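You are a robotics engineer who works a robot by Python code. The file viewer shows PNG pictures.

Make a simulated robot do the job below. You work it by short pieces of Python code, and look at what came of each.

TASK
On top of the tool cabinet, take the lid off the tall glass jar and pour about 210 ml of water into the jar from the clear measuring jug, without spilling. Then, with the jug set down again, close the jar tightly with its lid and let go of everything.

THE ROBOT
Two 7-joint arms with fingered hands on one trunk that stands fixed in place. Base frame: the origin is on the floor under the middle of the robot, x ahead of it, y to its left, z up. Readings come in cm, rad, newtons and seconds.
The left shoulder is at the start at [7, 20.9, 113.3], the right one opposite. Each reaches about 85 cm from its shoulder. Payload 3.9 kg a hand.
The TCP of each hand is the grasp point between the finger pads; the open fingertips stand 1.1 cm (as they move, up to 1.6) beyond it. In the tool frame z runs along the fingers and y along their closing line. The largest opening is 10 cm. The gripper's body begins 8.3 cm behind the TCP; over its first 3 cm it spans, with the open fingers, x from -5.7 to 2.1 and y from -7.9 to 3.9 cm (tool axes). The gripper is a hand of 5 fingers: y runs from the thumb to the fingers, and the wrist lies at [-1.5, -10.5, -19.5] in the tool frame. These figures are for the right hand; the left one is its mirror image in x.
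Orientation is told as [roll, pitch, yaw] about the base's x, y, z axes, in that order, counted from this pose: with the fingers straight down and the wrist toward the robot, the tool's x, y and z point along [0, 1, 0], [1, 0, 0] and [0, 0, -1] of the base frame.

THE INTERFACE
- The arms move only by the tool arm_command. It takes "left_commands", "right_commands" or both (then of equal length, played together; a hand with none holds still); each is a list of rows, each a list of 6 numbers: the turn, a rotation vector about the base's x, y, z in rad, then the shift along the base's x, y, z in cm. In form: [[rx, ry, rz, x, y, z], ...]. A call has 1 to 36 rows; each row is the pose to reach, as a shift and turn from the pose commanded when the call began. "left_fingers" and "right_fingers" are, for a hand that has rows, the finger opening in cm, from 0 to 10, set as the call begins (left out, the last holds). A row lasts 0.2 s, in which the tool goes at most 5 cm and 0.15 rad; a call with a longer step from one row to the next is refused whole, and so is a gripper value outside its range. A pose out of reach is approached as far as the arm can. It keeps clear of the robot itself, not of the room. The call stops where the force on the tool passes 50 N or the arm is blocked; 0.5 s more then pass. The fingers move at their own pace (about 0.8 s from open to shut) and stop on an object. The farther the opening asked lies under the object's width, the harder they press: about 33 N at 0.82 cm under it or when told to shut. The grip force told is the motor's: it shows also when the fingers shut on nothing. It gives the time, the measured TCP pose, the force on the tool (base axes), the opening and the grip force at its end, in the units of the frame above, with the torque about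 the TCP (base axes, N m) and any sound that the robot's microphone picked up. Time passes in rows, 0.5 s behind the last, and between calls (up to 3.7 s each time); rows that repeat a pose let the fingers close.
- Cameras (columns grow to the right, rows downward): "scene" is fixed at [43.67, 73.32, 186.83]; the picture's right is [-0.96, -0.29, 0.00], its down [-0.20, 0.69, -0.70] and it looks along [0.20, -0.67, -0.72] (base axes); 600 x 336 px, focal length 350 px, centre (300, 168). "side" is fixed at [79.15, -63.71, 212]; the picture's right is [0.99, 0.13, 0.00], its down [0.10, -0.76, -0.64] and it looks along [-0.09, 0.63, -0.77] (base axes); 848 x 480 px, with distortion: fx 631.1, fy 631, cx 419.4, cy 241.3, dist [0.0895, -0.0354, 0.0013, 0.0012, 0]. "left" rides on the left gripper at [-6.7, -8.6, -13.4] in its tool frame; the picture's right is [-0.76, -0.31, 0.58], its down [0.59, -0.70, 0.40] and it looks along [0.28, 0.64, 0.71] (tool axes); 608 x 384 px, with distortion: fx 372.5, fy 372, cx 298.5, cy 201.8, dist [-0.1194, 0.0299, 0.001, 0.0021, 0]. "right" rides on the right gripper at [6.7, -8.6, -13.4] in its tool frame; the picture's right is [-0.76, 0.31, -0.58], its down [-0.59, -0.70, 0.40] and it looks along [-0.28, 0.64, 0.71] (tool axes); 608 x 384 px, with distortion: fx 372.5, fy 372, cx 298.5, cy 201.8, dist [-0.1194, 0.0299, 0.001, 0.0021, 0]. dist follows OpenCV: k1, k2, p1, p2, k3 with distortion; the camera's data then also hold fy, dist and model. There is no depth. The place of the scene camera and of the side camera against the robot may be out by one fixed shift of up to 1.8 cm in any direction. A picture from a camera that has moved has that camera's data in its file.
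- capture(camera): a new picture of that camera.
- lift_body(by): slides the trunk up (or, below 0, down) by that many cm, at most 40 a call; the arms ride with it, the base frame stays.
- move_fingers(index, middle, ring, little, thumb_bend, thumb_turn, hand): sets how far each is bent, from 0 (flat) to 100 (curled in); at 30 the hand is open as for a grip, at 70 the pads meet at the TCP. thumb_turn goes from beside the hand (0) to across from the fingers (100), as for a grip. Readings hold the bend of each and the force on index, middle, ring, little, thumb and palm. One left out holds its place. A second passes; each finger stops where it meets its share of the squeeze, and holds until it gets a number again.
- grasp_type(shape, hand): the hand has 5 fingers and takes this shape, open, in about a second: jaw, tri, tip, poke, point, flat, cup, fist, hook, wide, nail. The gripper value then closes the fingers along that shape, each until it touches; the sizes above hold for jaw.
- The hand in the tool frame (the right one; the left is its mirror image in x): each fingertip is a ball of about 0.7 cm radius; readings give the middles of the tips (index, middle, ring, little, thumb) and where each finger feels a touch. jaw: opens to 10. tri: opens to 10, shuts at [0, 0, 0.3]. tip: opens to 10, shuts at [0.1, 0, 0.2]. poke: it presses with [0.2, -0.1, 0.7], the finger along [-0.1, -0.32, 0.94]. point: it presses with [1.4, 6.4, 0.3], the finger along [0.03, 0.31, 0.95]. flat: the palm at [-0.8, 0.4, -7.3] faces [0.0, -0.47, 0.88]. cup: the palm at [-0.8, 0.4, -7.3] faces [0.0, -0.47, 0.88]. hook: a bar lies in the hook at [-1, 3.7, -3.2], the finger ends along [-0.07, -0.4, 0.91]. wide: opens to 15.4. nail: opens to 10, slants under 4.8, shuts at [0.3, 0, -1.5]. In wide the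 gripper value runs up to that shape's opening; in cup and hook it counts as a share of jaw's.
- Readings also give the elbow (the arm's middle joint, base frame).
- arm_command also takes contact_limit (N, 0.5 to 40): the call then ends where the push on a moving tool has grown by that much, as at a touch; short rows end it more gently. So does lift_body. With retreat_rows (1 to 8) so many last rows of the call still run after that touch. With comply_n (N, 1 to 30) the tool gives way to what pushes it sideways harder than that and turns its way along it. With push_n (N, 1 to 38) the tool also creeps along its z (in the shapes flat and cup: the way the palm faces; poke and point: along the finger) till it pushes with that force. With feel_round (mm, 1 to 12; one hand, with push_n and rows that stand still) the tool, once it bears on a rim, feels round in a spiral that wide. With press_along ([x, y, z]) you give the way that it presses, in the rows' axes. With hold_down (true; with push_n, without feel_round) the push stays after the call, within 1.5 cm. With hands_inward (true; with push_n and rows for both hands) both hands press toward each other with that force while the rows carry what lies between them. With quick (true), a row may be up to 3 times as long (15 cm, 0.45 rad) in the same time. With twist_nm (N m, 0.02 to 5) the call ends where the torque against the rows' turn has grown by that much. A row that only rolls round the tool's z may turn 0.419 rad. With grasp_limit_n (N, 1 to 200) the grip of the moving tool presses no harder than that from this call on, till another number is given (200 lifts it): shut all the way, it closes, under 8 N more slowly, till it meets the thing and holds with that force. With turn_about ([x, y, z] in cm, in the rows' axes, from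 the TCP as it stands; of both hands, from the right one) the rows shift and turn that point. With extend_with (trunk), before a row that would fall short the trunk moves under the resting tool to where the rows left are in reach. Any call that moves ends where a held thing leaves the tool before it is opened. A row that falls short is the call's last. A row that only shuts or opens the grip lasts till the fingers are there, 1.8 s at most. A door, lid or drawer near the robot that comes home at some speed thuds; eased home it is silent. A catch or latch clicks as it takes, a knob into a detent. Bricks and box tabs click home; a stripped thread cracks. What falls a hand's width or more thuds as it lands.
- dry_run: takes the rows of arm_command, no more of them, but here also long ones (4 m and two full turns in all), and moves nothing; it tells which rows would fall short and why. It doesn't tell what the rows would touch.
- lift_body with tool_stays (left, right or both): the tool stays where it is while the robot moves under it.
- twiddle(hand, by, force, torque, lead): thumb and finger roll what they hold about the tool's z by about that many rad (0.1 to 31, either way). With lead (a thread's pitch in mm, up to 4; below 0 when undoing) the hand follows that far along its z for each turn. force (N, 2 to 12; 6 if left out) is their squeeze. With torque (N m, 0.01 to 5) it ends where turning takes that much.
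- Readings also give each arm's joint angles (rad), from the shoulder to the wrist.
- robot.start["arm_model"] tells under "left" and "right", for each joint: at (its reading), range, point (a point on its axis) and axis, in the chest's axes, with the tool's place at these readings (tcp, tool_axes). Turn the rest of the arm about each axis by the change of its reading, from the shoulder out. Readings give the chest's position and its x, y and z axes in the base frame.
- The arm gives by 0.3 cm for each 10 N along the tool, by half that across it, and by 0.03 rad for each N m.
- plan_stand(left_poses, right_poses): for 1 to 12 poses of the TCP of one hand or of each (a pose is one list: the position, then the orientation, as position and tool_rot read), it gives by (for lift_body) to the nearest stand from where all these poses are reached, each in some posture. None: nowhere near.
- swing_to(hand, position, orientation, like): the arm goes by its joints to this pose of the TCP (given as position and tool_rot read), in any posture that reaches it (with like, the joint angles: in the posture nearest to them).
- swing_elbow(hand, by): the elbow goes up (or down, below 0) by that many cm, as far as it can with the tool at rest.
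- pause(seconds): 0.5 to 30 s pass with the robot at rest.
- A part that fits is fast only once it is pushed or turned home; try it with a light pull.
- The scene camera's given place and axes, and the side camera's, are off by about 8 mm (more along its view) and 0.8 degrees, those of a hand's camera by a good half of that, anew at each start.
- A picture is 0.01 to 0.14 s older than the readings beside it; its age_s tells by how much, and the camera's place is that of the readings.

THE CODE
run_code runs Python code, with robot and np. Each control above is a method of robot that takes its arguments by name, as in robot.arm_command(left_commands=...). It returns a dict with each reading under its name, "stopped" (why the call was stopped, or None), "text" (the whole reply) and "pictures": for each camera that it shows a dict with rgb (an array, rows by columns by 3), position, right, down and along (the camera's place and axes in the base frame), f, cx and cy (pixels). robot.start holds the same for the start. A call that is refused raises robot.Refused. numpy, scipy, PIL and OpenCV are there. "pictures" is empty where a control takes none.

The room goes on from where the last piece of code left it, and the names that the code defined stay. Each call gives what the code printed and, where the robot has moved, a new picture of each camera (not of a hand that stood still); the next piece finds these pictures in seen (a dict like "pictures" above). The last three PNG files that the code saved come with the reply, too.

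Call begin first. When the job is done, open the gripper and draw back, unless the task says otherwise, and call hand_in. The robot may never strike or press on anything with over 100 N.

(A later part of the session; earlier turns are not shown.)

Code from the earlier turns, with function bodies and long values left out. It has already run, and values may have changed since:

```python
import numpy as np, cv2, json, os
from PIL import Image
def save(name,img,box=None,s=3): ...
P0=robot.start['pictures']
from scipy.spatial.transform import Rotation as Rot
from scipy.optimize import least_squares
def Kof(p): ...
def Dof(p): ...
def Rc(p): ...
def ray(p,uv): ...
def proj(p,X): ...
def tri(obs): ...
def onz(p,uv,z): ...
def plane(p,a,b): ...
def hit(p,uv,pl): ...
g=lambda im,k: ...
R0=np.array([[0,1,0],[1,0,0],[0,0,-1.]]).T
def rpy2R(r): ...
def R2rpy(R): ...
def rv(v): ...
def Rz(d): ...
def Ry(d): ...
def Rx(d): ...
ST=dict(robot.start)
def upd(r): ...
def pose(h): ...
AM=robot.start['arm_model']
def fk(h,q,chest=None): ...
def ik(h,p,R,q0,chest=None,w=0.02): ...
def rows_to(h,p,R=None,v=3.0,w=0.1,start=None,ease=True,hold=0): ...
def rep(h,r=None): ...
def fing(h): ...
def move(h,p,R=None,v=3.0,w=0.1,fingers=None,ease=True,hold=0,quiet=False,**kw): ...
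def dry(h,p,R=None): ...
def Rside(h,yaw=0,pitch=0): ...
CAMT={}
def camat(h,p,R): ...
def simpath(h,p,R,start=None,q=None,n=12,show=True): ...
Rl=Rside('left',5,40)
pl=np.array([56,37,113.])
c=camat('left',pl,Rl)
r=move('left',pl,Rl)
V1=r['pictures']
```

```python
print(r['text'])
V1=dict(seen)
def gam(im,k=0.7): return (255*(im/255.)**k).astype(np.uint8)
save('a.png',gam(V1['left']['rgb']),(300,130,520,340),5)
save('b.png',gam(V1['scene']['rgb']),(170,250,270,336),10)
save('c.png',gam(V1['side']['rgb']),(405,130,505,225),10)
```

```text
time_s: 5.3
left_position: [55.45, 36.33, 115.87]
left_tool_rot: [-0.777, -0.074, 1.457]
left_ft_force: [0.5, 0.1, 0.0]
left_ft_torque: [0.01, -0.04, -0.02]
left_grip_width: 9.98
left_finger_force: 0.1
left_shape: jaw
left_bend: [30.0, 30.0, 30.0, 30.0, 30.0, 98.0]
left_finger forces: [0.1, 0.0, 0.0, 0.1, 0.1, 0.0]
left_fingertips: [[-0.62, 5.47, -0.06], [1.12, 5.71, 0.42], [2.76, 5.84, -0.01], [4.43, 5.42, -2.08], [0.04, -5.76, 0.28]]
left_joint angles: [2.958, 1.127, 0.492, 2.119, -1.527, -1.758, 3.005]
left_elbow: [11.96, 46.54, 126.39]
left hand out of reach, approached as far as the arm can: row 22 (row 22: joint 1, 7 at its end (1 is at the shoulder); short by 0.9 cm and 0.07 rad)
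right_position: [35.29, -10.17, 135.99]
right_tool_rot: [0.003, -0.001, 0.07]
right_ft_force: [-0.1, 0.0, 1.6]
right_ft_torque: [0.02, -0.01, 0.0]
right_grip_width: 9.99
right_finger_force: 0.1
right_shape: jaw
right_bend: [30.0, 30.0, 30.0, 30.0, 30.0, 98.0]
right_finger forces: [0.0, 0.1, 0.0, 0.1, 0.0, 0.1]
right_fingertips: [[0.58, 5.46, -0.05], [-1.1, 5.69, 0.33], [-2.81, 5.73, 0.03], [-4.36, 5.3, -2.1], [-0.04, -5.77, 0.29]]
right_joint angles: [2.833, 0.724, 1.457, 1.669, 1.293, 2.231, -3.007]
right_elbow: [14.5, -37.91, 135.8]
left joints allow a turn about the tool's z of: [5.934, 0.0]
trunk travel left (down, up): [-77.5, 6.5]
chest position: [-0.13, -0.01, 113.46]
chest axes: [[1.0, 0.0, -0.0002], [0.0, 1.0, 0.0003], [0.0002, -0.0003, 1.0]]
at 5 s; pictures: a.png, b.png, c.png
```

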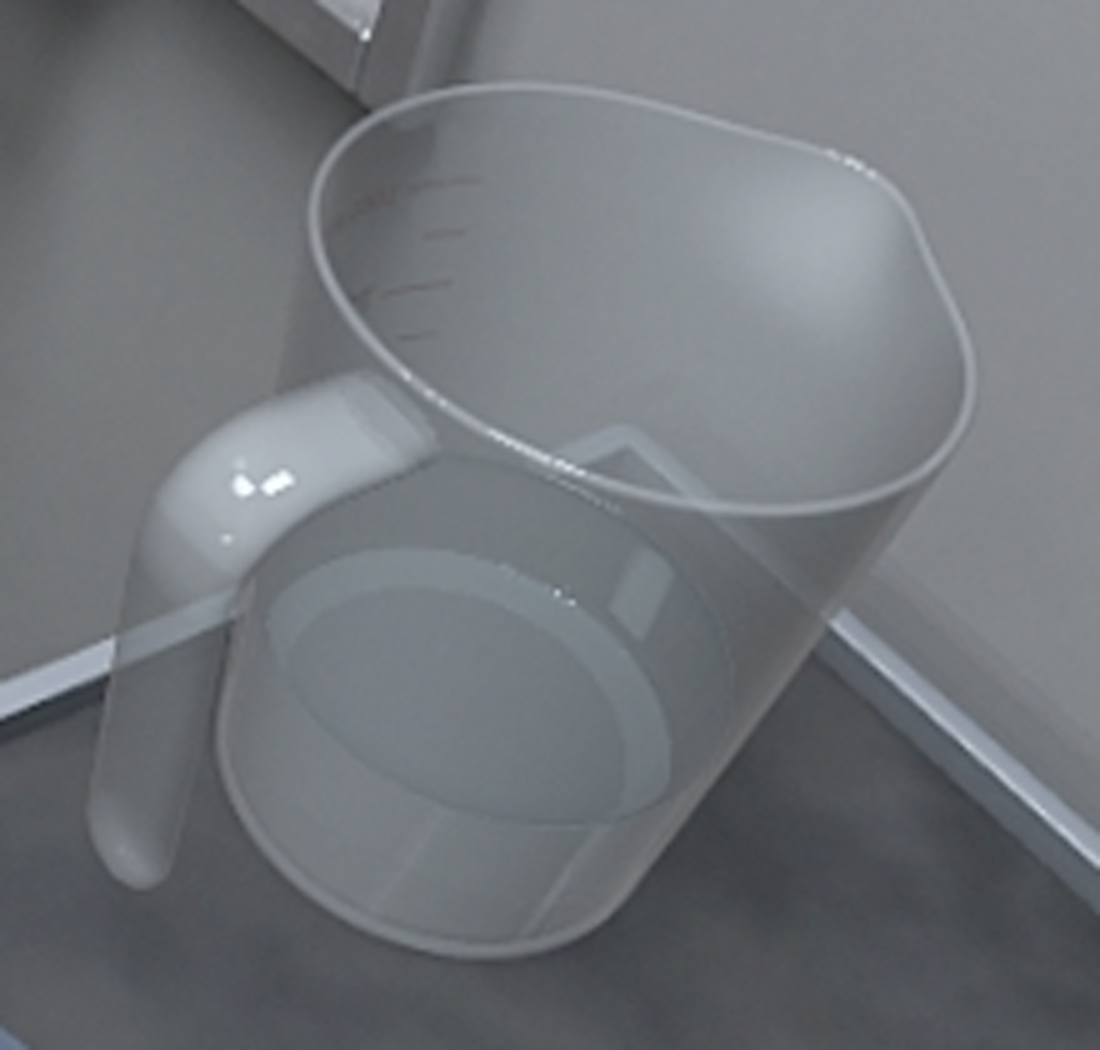

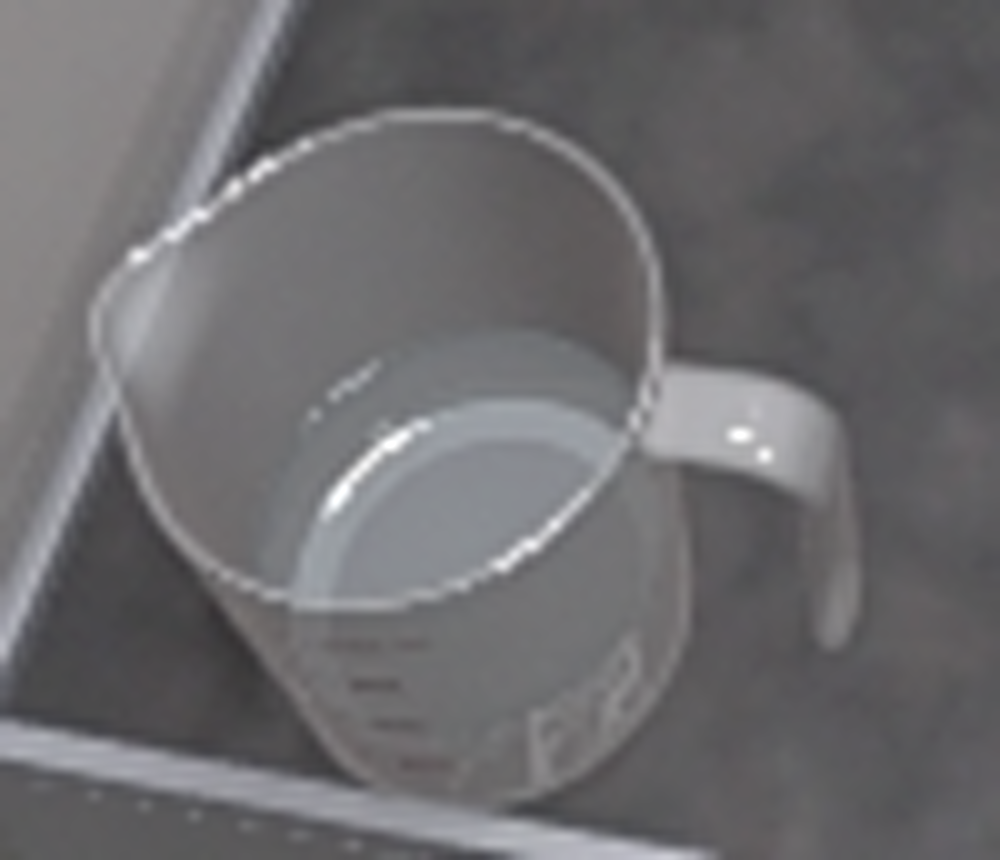

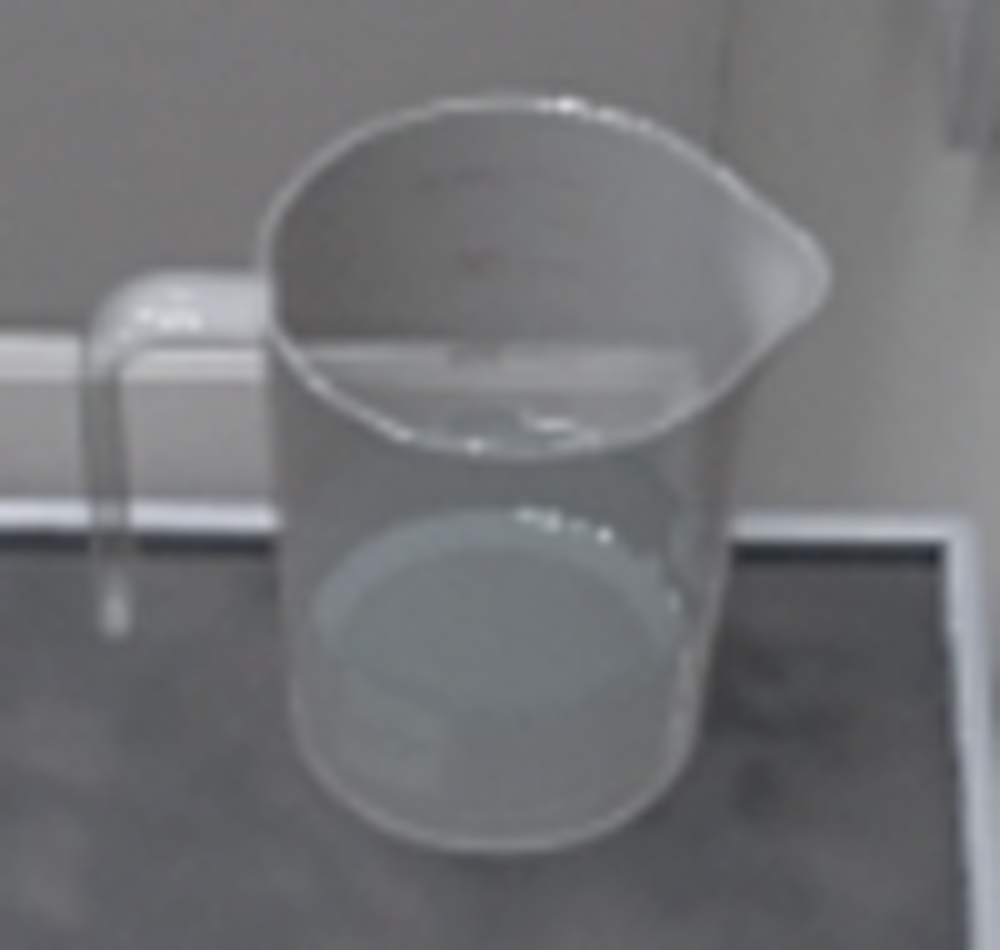

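```python
rng=np.random.default_rng(0)
def sols(h,p,R,n=25,chest=None,show=True):
    lim=np.array(AM[h]['range']);out=[]
    for i in range(n):
        q,e=ik(h,np.array(p,float),R,rng.uniform(lim[:,0],lim[:,1]),chest,w=0.001)
        if e<0.1:
            m=np.minimum(q-lim[:,0],lim[:,1]-q).min();out.append((m,q))
    out.sort(key=lambda a:-a[0])
    if show:
        for m,q in out[:8]:
            pts=fk(h,q,chest)[2];print(round(m,2),q.round(2),'elb',pts[3].round(0),'wr',pts[5].round(0))
    return out
print('right jar');_=sols('right',[81.5,-6.4,107],Rside('right',30,5))
print('right W');_=sols('right',[63,8,107],Rside('right',45,5))
print('left lid');_=sols('left',[63,8,113],rpy2R([0,0,-0.6]))
print('left hook');_=sols('left',[62,39,107],Rside('left',-61,0))
for i in range(3):
    r=upd(robot.pause(seconds=5));print(r['left_ft_force'],r['left_ft_torque'],r['right_ft_force'],r['right_ft_torque'])
print(r['text'])
```

```text
right jar
0.81 [ 1.53  0.41  1.45  1.23 -0.31  1.11 -0.23] elb [ 34. -30. 112.] wr [ 59.  -7. 107.]
0.77 [ 1.31  0.39  1.79  1.23 -0.45  1.09 -0.44] elb [ 34. -29. 107.] wr [ 59.  -7. 107.]
0.76 [ 1.71  0.36  1.17  1.23 -0.18  1.1  -0.04] elb [ 35. -29. 116.] wr [ 59.  -7. 107.]
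0.73 [ 1.77  0.33  1.06  1.23 -0.12  1.09  0.03] elb [ 35. -28. 118.] wr [ 59.  -7. 107.]
0.52 [ 1.15  0.34  2.05  1.23 -0.55  1.05 -0.59] elb [ 33. -28. 103.] wr [ 59.  -7. 107.]
0.43 [ 1.1   0.31  2.14  1.23 -0.59  1.04 -0.65] elb [ 33. -27. 102.] wr [ 59.  -7. 107.]
0.4 [ 1.09  0.3   2.17  1.23 -0.6   1.03 -0.66] elb [ 33. -27. 102.] wr [ 59.  -7. 107.]
0.33 [ 1.96  0.18  0.71  1.23 -2.53 -1.02 -2.29] elb [ 34. -24. 122.] wr [ 59.  -7. 107.]
right W
0.64 [ 2.01  0.28  0.96  1.87 -0.23  1.48  0.07] elb [ 33. -26. 124.] wr [ 42.   2. 107.]
0.64 [ 1.89  0.35  1.08  1.87 -0.31  1.51 -0.05] elb [ 34. -28. 121.] wr [ 42.   2. 107.]
0.64 [ 1.58  0.45  1.39  1.87 -0.47  1.53 -0.34] elb [ 34. -31. 113.] wr [ 42.   2. 107.]
0.64 [ 1.37  0.47  1.6   1.87 -0.56  1.51 -0.51] elb [ 33. -31. 108.] wr [ 42.   2. 107.]
0.64 [ 1.37  0.47  1.6   1.87 -0.56  1.51 -0.51] elb [ 33. -31. 108.] wr [ 42.   2. 107.]
0.64 [ 1.28  0.46  1.68  1.87 -0.6   1.5  -0.57] elb [ 33. -31. 106.] wr [ 42.   2. 107.]
0.64 [ 1.05  0.41  1.91  1.87 -0.68  1.45 -0.75] elb [ 31. -30. 101.] wr [ 42.   2. 107.]
0.47 [ 0.86  0.33  2.1   1.87 -0.75  1.38 -0.9 ] elb [ 29. -28.  96.] wr [ 42.   2. 107.]
left lid
0.99 [ 1.97  0.64  1.53  1.37 -0.99 -1.41  0.57] elb [ 30.  36. 123.] wr [ 55.  15. 132.]
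0.8 [ 1.81  0.62  1.77  1.37 -1.1  -1.55  0.64] elb [ 31.  35. 120.] wr [ 55.  15. 132.]
0.78 [ 2.19  0.6   1.21  1.37 -0.82 -1.22  0.46] elb [ 28.  35. 127.] wr [ 55.  15. 132.]
0.64 [ 2.32  0.54  1.    1.37 -0.67 -1.11  0.36] elb [ 27.  34. 130.] wr [ 55.  15. 132.]
0.48 [ 2.49  0.42  0.71  1.37 -0.39 -0.96  0.17] elb [ 25.  31. 134.] wr [ 55.  15. 132.]
0.42 [ 1.56  0.54  2.15  1.37 -1.26 -1.81  0.73] elb [ 33.  34. 115.] wr [ 55.  15. 132.]
0.33 [2.58 0.3  0.53 1.37 2.53 0.89 2.67] elb [ 24.  28. 136.] wr [ 55.  15. 132.]
0.31 [ 2.66  0.12  0.29  1.37  0.28 -0.86 -0.27] elb [ 23.  23. 138.] wr [ 55.  15. 132.]
left hook
0.91 [ 1.87  1.55  1.05  1.6   0.65 -0.5  -0.44] elb [ 10.  50. 113.] wr [ 43.  51. 105.]
0.91 [ 1.54  1.55  1.38  1.6   0.63 -0.49 -0.43] elb [ 10.  50. 113.] wr [ 43.  51. 105.]
0.68 [ 2.29  1.54  0.62  1.6   0.69 -0.51 -0.46] elb [ 10.  50. 113.] wr [ 43.  51. 105.]
0.55 [ 0.92  1.55  2.01  1.6   0.59 -0.49 -0.4 ] elb [ 10.  50. 112.] wr [ 43.  51. 105.]
0.51 [ 2.46  0.6  -0.43  1.6   2.26 -1.42 -0.57] elb [ 24.  38. 130.] wr [ 43.  51. 105.]
0.51 [ 2.46  0.6  -0.43  1.6  -1.7   1.42  1.76] elb [ 23.  38. 130.] wr [ 43.  51. 105.]
0.49 [ 2.07  0.09 -0.84  1.6  -1.39  2.04  1.77] elb [ 33.  26. 125.] wr [ 43.  51. 105.]
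0.38 [ 2.58  0.84 -0.29  1.6   1.93 -1.15 -0.7 ] elb [ 19.  43. 128.] wr [ 43.  51. 105.]
[-0.1, 0.3, 0.4] [0.01, -0.02, 0.0] [-1.0, -0.6, 0.1] [0.02, 0.0, 0.0]
[0.0, -0.7, -0.3] [-0.01, -0.01, -0.01] [0.6, -0.2, 0.1] [0.03, -0.01, 0.0]
[0.2, 0.0, 0.6] [-0.03, -0.01, 0.0] [-0.3, -0.6, 0.5] [0.0, -0.01, -0.01]
time_s: 20.3
left_position: [55.43, 36.35, 115.87]
left_tool_rot: [-0.777, -0.074, 1.457]
left_ft_force: [0.2, 0.0, 0.6]
left_mean force: [-0.01, 0.11, -0.11]
left_ft_torque: [-0.03, -0.01, 0.0]
left_grip_width: 9.98
left_finger_force: 0.1
left_shape: jaw
left_bend: [30.0, 30.0, 30.0, 30.0, 30.0, 98.0]
left_finger forces: [0.0, 0.1, 0.1, 0.0, 0.1, 0.0]
left_fingertips: [[-0.62, 5.47, -0.06], [1.12, 5.71, 0.42], [2.76, 5.84, -0.01], [4.43, 5.42, -2.08], [0.04, -5.76, 0.28]]
left_joint angles: [2.957, 1.127, 0.494, 2.119, -1.527, -1.758, 3.005]
left_elbow: [11.96, 46.54, 126.39]
right_position: [35.26, -10.13, 136.01]
right_tool_rot: [0.003, -0.001, 0.07]
right_ft_force: [-0.3, -0.6, 0.5]
right_mean force: [0.06, 0.01, -0.06]
right_ft_torque: [0.0, -0.01, -0.01]
right_grip_width: 9.99
right_finger_force: 0.1
right_shape: jaw
right_bend: [30.0, 30.0, 30.0, 30.0, 30.0, 98.0]
right_finger forces: [0.0, 0.1, 0.1, 0.0, 0.0, 0.1]
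right_fingertips: [[0.58, 5.46, -0.05], [-1.1, 5.69, 0.33], [-2.81, 5.73, 0.03], [-4.36, 5.3, -2.1], [-0.04, -5.77, 0.29]]
right_joint angles: [2.833, 0.724, 1.457, 1.669, 1.293, 2.231, -3.007]
right_elbow: [14.5, -37.91, 135.8]
trunk travel left (down, up): [-77.5, 6.5]
chest position: [-0.14, 0.02, 113.46]
chest axes: [[1.0, 0.0, 0.0], [0.0, 1.0, 0.0], [0.0, 0.0, 1.0]]
at 20 s; pictures: scene, side
```

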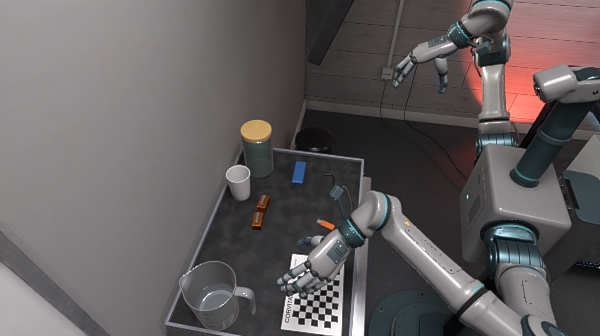

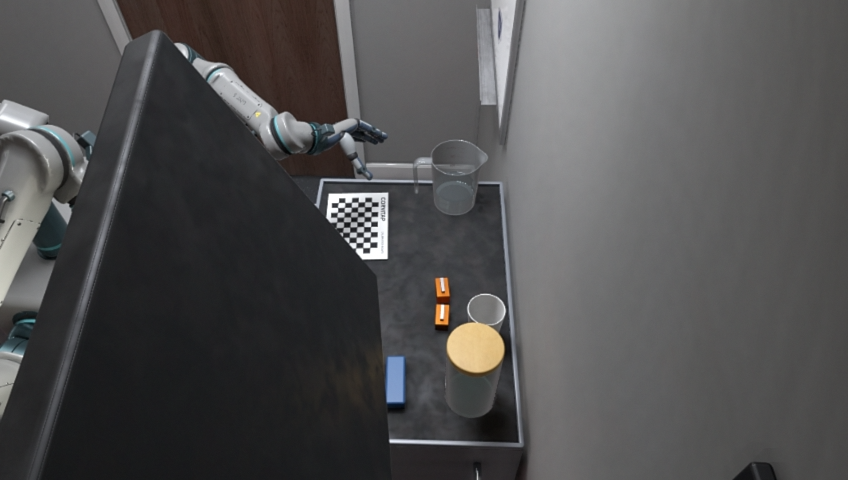

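```python
def jpath(h,q1,q0=None,n=10):
    q0=np.array(ST[h+'_joint angles']) if q0 is None else q0
    for s in np.linspace(0,1,n+1):
        p,R,pts=fk(h,q0+(q1-q0)*s);print(round(s,1),'tcp',p.round(0),'wr',pts[5].round(0),'elb',pts[3].round(0),'cam',(p+R@CAMT[h][0]).round(0))
pr=np.array([50,-14,120.]);Rr=Rside('right',30,20)
q1,e=ik('right',pr,Rr,np.array([1.7,0.9,1.3,2.0,-0.5,1.3,-0.3]));print(q1,e)
jpath('right',q1)
print('cartesian');simpath('right',pr,Rr)
r=robot.dry_run(right_commands=rows_to('right',pr,Rr,ease=False));print(r['text'])
```

```text
[ 2.491  1.137  1.166  2.503  0.322  1.73  -0.77 ] 0.17561347468139424
0.0 tcp [ 35. -10. 136.] wr [ 25. -12. 156.] elb [ 14. -38. 136.] cam [ 26.  -4. 150.]
0.1 tcp [ 38. -11. 134.] wr [ 26. -12. 153.] elb [ 15. -39. 135.] cam [ 30.  -4. 147.]
0.2 tcp [ 41. -13. 132.] wr [ 28. -13. 150.] elb [ 15. -40. 134.] cam [ 33.  -5. 145.]
0.3 tcp [ 44. -14. 130.] wr [ 29. -13. 147.] elb [ 16. -41. 133.] cam [ 36.  -6. 143.]
0.4 tcp [ 46. -15. 128.] wr [ 30. -13. 144.] elb [ 16. -41. 132.] cam [ 38.  -7. 141.]
0.5 tcp [ 48. -15. 127.] wr [ 31. -13. 141.] elb [ 17. -42. 130.] cam [ 39.  -7. 140.]
0.6 tcp [ 49. -16. 125.] wr [ 31. -13. 137.] elb [ 17. -43. 129.] cam [ 40.  -8. 138.]
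0.7 tcp [ 50. -16. 124.] wr [ 31. -14. 134.] elb [ 17. -44. 128.] cam [ 40.  -9. 136.]
0.8 tcp [ 51. -15. 122.] wr [ 30. -14. 131.] elb [ 17. -45. 127.] cam [ 40. -10. 134.]
0.9 tcp [ 51. -15. 121.] wr [ 30. -14. 128.] elb [ 17. -45. 126.] cam [ 38. -11. 133.]
1.0 tcp [ 50. -14. 120.] wr [ 29. -14. 125.] elb [ 17. -46. 124.] cam [ 37. -12. 131.]
cartesian
0.25 [ 2.693  0.948  1.541  1.96   1.209  1.985 -2.451] 0.0 elb [ 15. -43. 131.] wr [ 25. -16. 149.]
0.5 [ 2.574  1.124  1.548  2.223  1.028  1.795 -1.918] 0.0 elb [ 15. -46. 126.] wr [ 25. -17. 141.]
0.75 [ 2.449  1.216  1.479  2.425  0.703  1.709 -1.372] 0.0 elb [ 15. -47. 123.] wr [ 26. -16. 133.]
1.0 [ 2.643  1.103  1.019  2.503  0.381  1.663 -0.698] 0.18 elb [ 16. -45. 126.] wr [ 29. -14. 125.]
every row is in reach
right fingertips at the last pose, as now bent (base frame): [[52.9, -18.6, 120.6], [52.8, -18.9, 118.9], [52.0, -19.4, 117.4], [49.6, -20.3, 116.7], [47.3, -8.8, 119.9]]
at 20 s; pictures: scene, side
```

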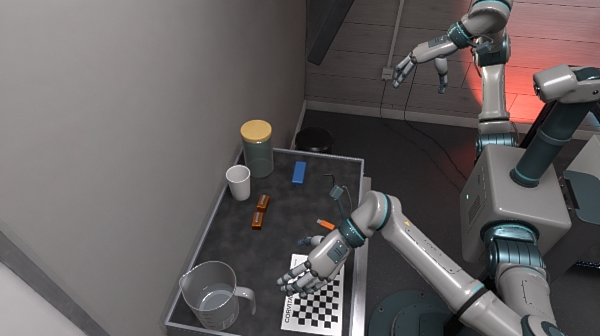

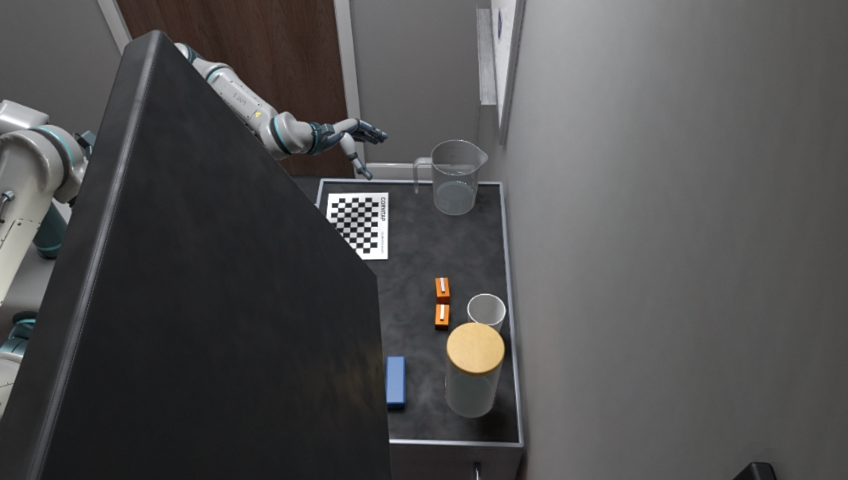

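```python
def move(h,p,R=None,v=3.0,w=0.1,fingers=None,ease=True,hold=0,quiet=False,check=True,**kw):
    a={h+'_commands':rows_to(h,p,R,v,w,ease=ease,hold=hold)}
    if check:
        d=robot.dry_run(**a)
        if 'every row is in reach' not in d['text']:
            print(d['text']);raise RuntimeError('not in reach')
    if fingers is not None: a[h+'_fingers']=fingers
    r=upd(robot.arm_command(**a,**kw))
    if 'out of reach' in r['text']: print([l for l in r['text'].split('\n') if 'out of reach' in l])
    if not quiet or r['stopped']: rep(h,r)
    return r
def cap(c): return robot.capture(camera=c)['pictures'][c]
pr=np.array([56,-12,115.]);Rr=Rside('right',30,20)
move('right',pr,Rr)
V2=cap('right')
save('a.png',gam(V2['rgb']),None,2)
```

```text
right pos [55.81, -11.87, 114.88] rot [1.221, 0.004, -1.049] F [-0.4, -0.5, -0.2] T [-0.03, -0.01, 0.02] w 9.99 gf 0.1 elb [22.21, -43.72, 122.1] q [2.131, 1.012, 1.262, 2.365, 0.072, 1.716, -0.695] chest 113.48
at 26 s; pictures: scene, right, side, a.png
```

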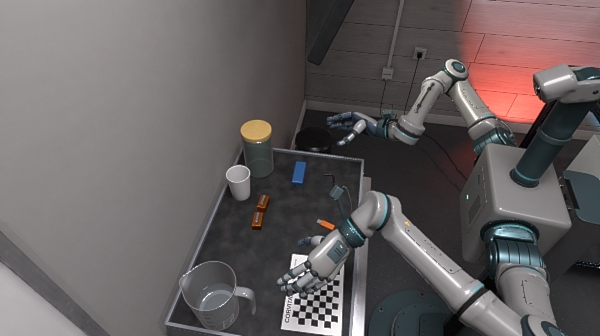

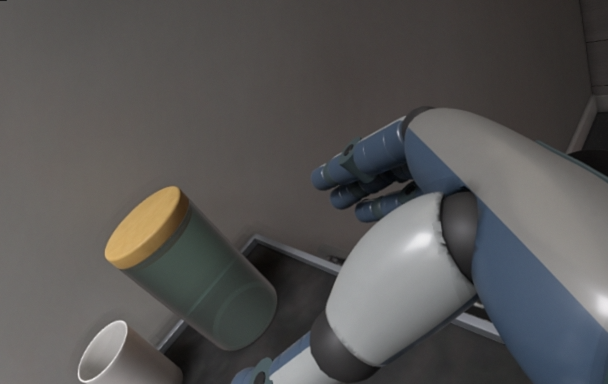

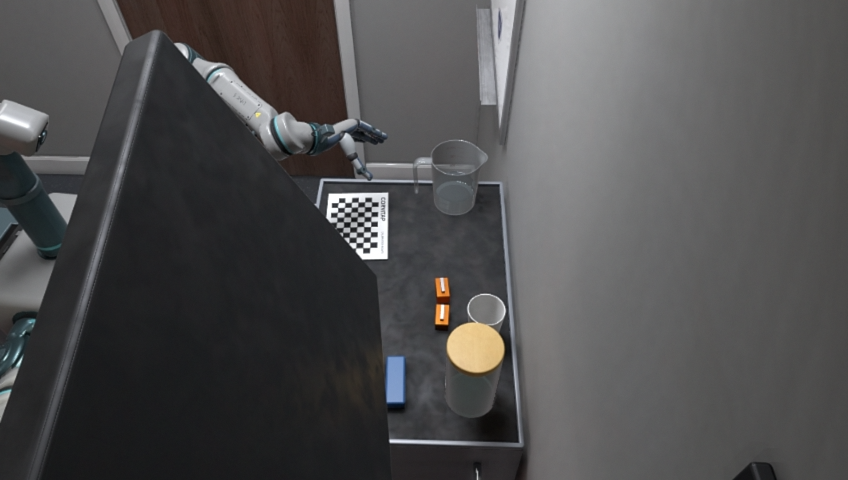

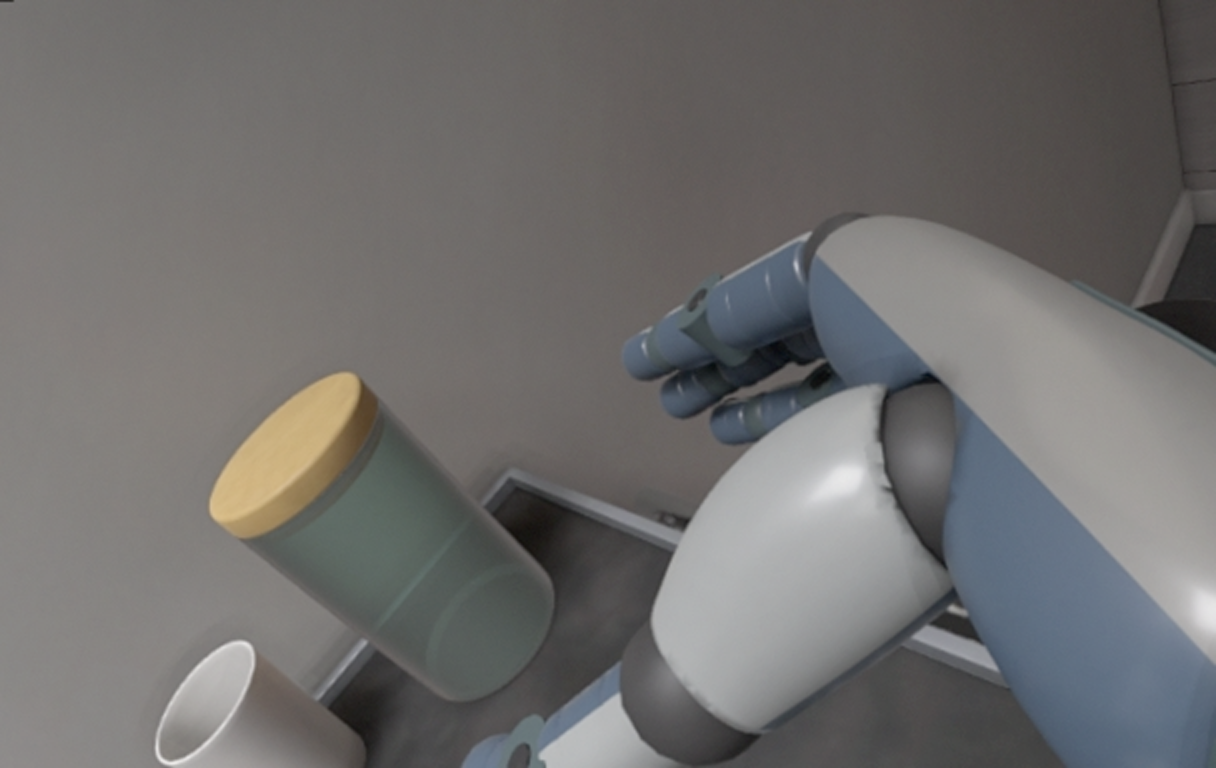

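```python
r=upd(robot.grasp_type(shape='wide',hand='right'));fing('right');print(r['right_grip_width'])
WT={}
for o in [13,11.5,10,9,15.4]:
    r=upd(robot.arm_command(right_commands=[[0]*6]*3,right_fingers=o));print(o,r['right_grip_width']);fing('right');WT[o]=np.array(r['right_fingertips'])
pr=np.array([67,-14.5,111.]);Rr=Rside('right',30,10)
move('right',pr,Rr)
V3=cap('right')
save('a.png',gam(V3['rgb']),None,2)
```

```text
right bend [11.0, 15.0, 11.0, 0.0, 0.0, 100.0] forces [0.1, 0.0, 0.0, 0.1, 0.0, 0.0] tips [[0.58, 8.2, -1.92], [-1.07, 8.1, -1.36], [-2.75, 8.35, -1.69], [-4.6, 7.4, -3.93], [-0.08, -8.41, -1.22]]
15.23
13 12.96
right bend [22.0, 22.0, 20.0, 12.0, 1.0, 100.0] forces [0.0, 0.1, 0.0, 0.0, 0.0, 0.0] tips [[0.55, 6.86, -0.91], [-1.16, 7.12, -0.63], [-2.8, 7.32, -0.85], [-4.43, 6.74, -3.18], [0.08, -7.01, -0.34]]
11.5 11.33
right bend [28.0, 26.0, 25.0, 20.0, 3.0, 99.0] forces [0.1, 0.0, 0.0, 0.1, 0.0, 0.0] tips [[0.57, 6.07, -0.39], [-1.16, 6.5, -0.05], [-2.69, 6.52, -0.34], [-4.29, 6.07, -2.6], [-0.03, -6.12, 0.06]]
10 9.94
right bend [31.0, 30.0, 30.0, 30.0, 28.0, 98.0] forces [0.0, 0.1, 0.1, 0.1, 0.0, 0.0] tips [[0.58, 5.44, 0.0], [-1.13, 5.69, 0.4], [-2.73, 5.83, 0.0], [-4.34, 5.41, -2.05], [-0.05, -5.77, 0.28]]
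9 9.33
right bend [36.0, 34.0, 34.0, 37.0, 34.0, 98.0] forces [0.0, 0.1, 0.0, 0.1, 0.1, 0.0] tips [[0.62, 5.1, 0.08], [-1.14, 5.2, 0.44], [-2.72, 5.27, 0.01], [-4.27, 4.87, -1.86], [0.0, -5.34, 0.37]]
15.4 15.42
right bend [11.0, 13.0, 9.0, 0.0, 0.0, 100.0] forces [0.0, 0.0, 0.1, 0.0, 0.0, 0.1] tips [[0.6, 8.2, -2.0], [-1.14, 8.34, -1.62], [-2.72, 8.53, -2.02], [-4.68, 7.52, -4.37], [-0.07, -8.46, -1.4]]
right pos [67.22, -14.63, 111.04] rot [1.396, -0.002, -1.046] F [1.0, 0.4, 0.5] T [-0.02, -0.01, 0.01] w 15.42 gf 0.0 elb [25.97, -42.66, 118.26] q [1.874, 0.941, 1.222, 2.019, -0.187, 1.36, -0.372] chest 113.5
at 35 s; pictures: scene, right, side, a.png
```

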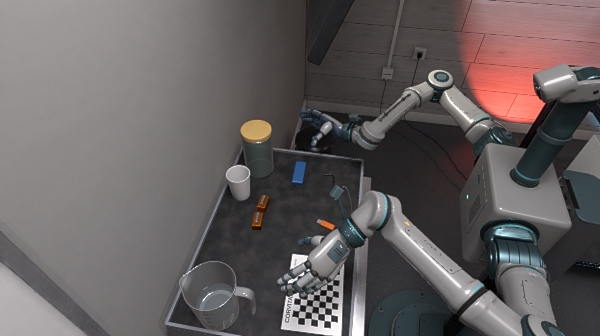

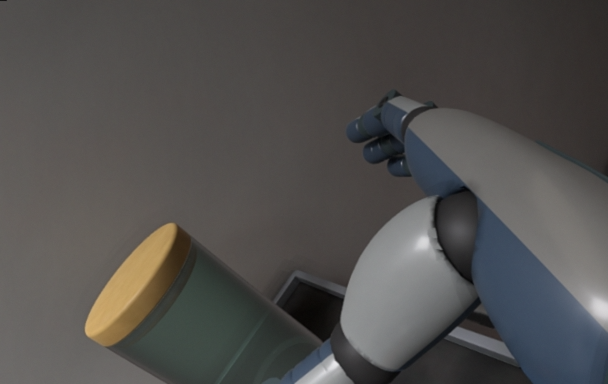

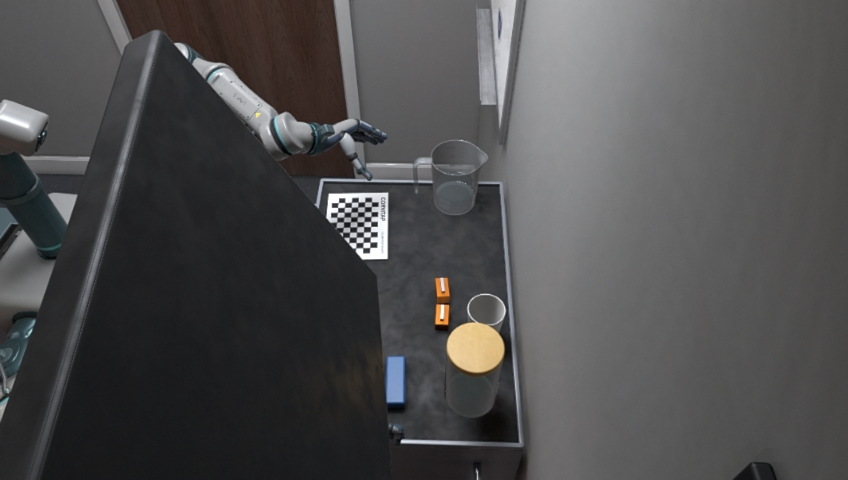

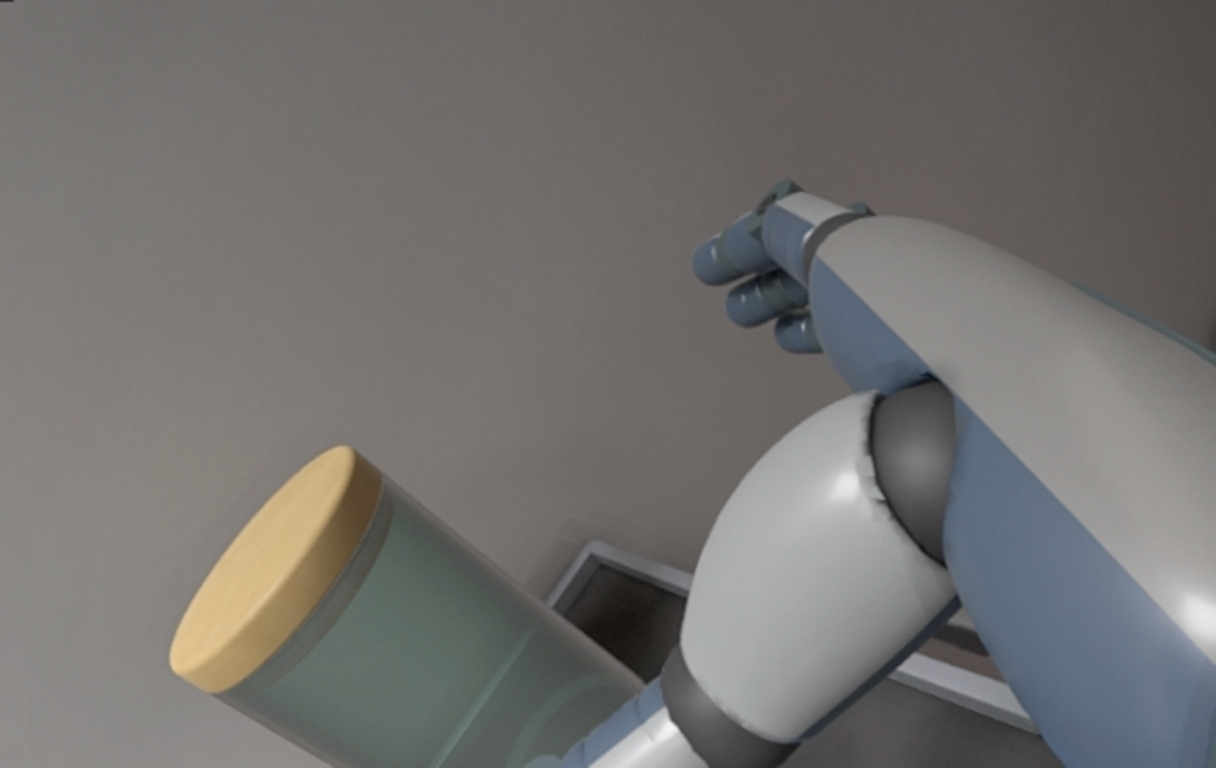

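```python
from scipy.spatial import ConvexHull
def lidcontour(p,seed,up=4):
    im=cv2.resize(p['rgb'],None,fx=up,fy=up,interpolation=cv2.INTER_CUBIC).astype(float)
    s=(im[...,0]-im[...,2])/(im[...,0]+im[...,2]+10)
    m=(s>0.2).astype(np.uint8)
    n,lab=cv2.connectedComponents(m);l=lab[int(seed[1]*up),int(seed[0]*up)]
    c=max(cv2.findContours((lab==l).astype(np.uint8),cv2.RETR_EXTERNAL,cv2.CHAIN_APPROX_NONE)[0],key=len)[:,0]
    c=(c+0.5)/up-0.5
    return c[::max(1,len(c)//60)]
TH=np.linspace(0,2*np.pi,90,endpoint=False)
def circ(c,r,R=np.eye(3)): return np.array(c)+np.c_[r*np.cos(TH),r*np.sin(TH),0*TH]@R.T
def sdhull(pts2,obs):
    H=ConvexHull(pts2).equations;return (obs@H[:,:2].T+H[:,2]).max(1)
def corr(p,d):
    q=dict(p);M=Rc(p);q['position']=np.array(p['position'])+M.T@d[:3];A=rv(d[3:])@M;q['right'],q['down'],q['along']=A;return q
def cylsil(p,x,y,zt,r,h,ch=0.15): return proj(p,np.r_[circ([x,y,zt],r-ch),circ([x,y,zt-ch],r),circ([x,y,zt-h],r)])
LV=[('right',P0['right'],(305,83)),('right',V2,(145,225)),('right',V3,(130,285)),('scene',P0['scene'],(256,130)),('side',P0['side'],(475,347))]
LC=[lidcontour(p,s) for _,p,s in LV]
names=['right','left','scene','side'];sig={'right':(0.3,0.005),'left':(0.3,0.005),'scene':(1.0,0.01),'side':(1.0,0.01)}
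def f(x):
    out=[]
    for (n,p,_),c in zip(LV,LC):
        i=names.index(n);out.append(0.3*sdhull(cylsil(corr(p,x[5+6*i:11+6*i]),*x[:5]),c))
    for i,n in enumerate(names): out+= [x[5+6*i:8+6*i]/sig[n][0],x[8+6*i:11+6*i]/sig[n][1]]
    return np.concatenate(out)
s=least_squares(f,np.r_[81.5,-6.4,114.3,5.1,1.6,np.zeros(24)],loss='soft_l1');print(s.x[:5],s.x[5:].reshape(4,6),np.sqrt(np.mean(s.fun[:-24]**2))/0.3)
def draw(p,curves,s=3,box=None,k=0.7):
    im=cv2.resize(gam(p['rgb'],k),None,fx=s,fy=s,interpolation=cv2.INTER_CUBIC)
    for c in curves:
        for u in proj(p,c):
            if np.all(np.abs(u)<5000): cv2.circle(im,(int(round((u[0]+.5)*s-.5)),int(round((u[1]+.5)*s-.5))),1,(255,0,0),-1)
    if box: im=im[box[1]*s:box[3]*s,box[0]*s:box[2]*s]
    return im
x,y,zt,r_,h_=s.x[:5]
Image.fromarray(draw(corr(V2,s.x[5:11]),[circ([x,y,zt],r_),circ([x,y,zt-h_],r_),circ([x,y,97],r_)],4,(70,160,320,384))).save('a.png')
for p in [V3]:
    print(proj(p,pose('right')[0]+np.array(ST['right_fingertips'])@pose('right')[1].T))
```

```text
[ 81.25   -7.415 113.717   4.987   1.506] [[-0.083  0.201  0.018  0.007 -0.    -0.   ]
 [-0.    -0.    -0.     0.    -0.     0.   ]
 [ 0.553  0.342  0.276  0.005 -0.007 -0.   ]
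 [-0.138  0.794 -0.27   0.008  0.002 -0.001]] 0.4519398434606891
[[354.283 139.768]
 [371.732 160.77 ]
 [395.805 172.228]
 [449.611 186.947]
 [238.448 492.431]]
at 35 s; pictures: a.png
```

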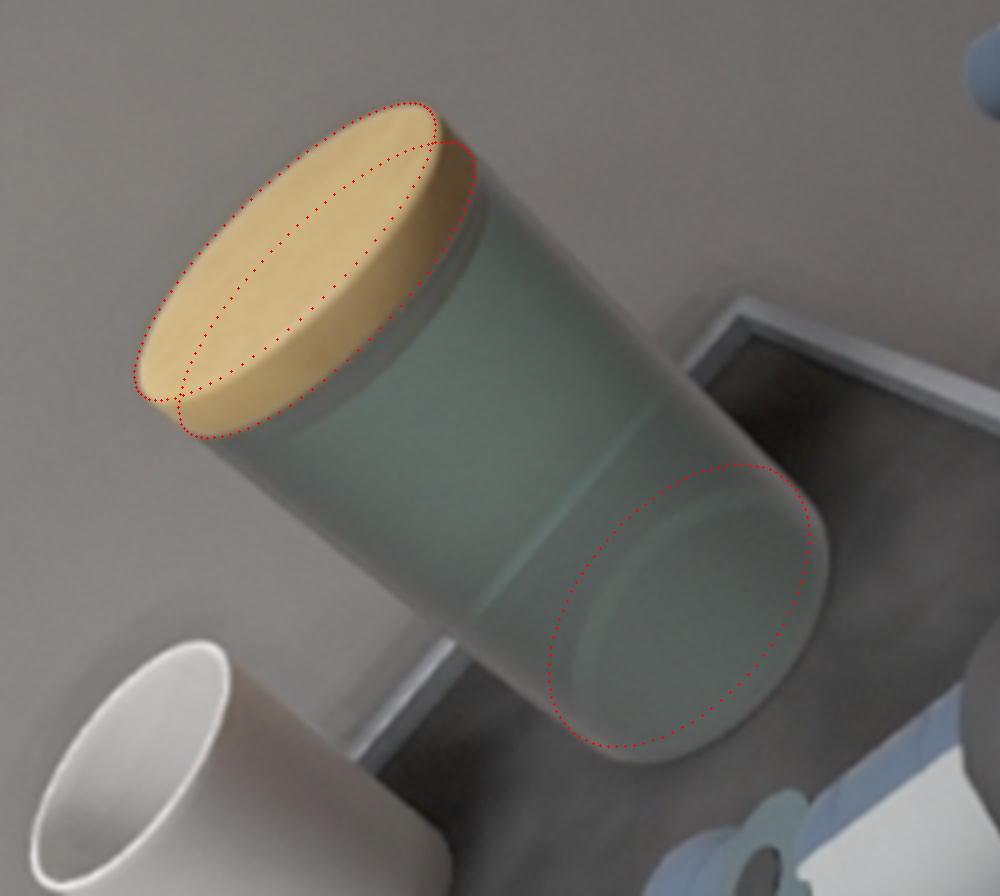

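```python
LVW=[]
for p_,R__ in [([46,42,122],rpy2R([0,0,0.0])),([46,36,120],rpy2R([0,0.1,0.6])),([54,33,121],rpy2R([0,-0.1,0.8]))]:
    try:
        move('left',p_,R__)
        robot.pause(seconds=0.5)
        LVW.append(cap('left'))
    except RuntimeError as e: print(e)
for i,v in enumerate(LVW): save('abc'[i]+'.png',gam(v['rgb']),None,2)
```

```text
left pos [46.36, 42.04, 122.07] rot [0.001, -0.007, 0.006] F [0.3, -0.3, 0.6] T [0.01, 0.04, 0.01] w 9.98 gf 0.1 elb [11.04, 49.03, 118.91] q [2.712, 1.426, 1.175, 1.688, -0.819, -2.028, 0.934] chest 113.21 
left pos [45.76, 35.95, 120.06] rot [-0.004, 0.101, 0.595] F [-0.2, -0.4, -0.5] T [-0.02, 0.0, -0.01] w 9.98 gf 0.1 elb [13.16, 47.56, 123.01] q [2.67, 1.262, 1.138, 1.84, -0.745, -2.327, 1.887] chest 113.26 
left pos [54.04, 32.99, 120.98] rot [0.002, -0.1, 0.802] F [0.9, 0.6, -0.8] T [0.0, 0.01, -0.02] w 9.98 gf 0.0 elb [18.13, 43.18, 127.74] q [2.541, 0.981, 1.115, 1.709, -1.009, -2.173, 2.065] chest 113.4
at 46 s; pictures: scene, left, side, a.png, b.png, c.png
```

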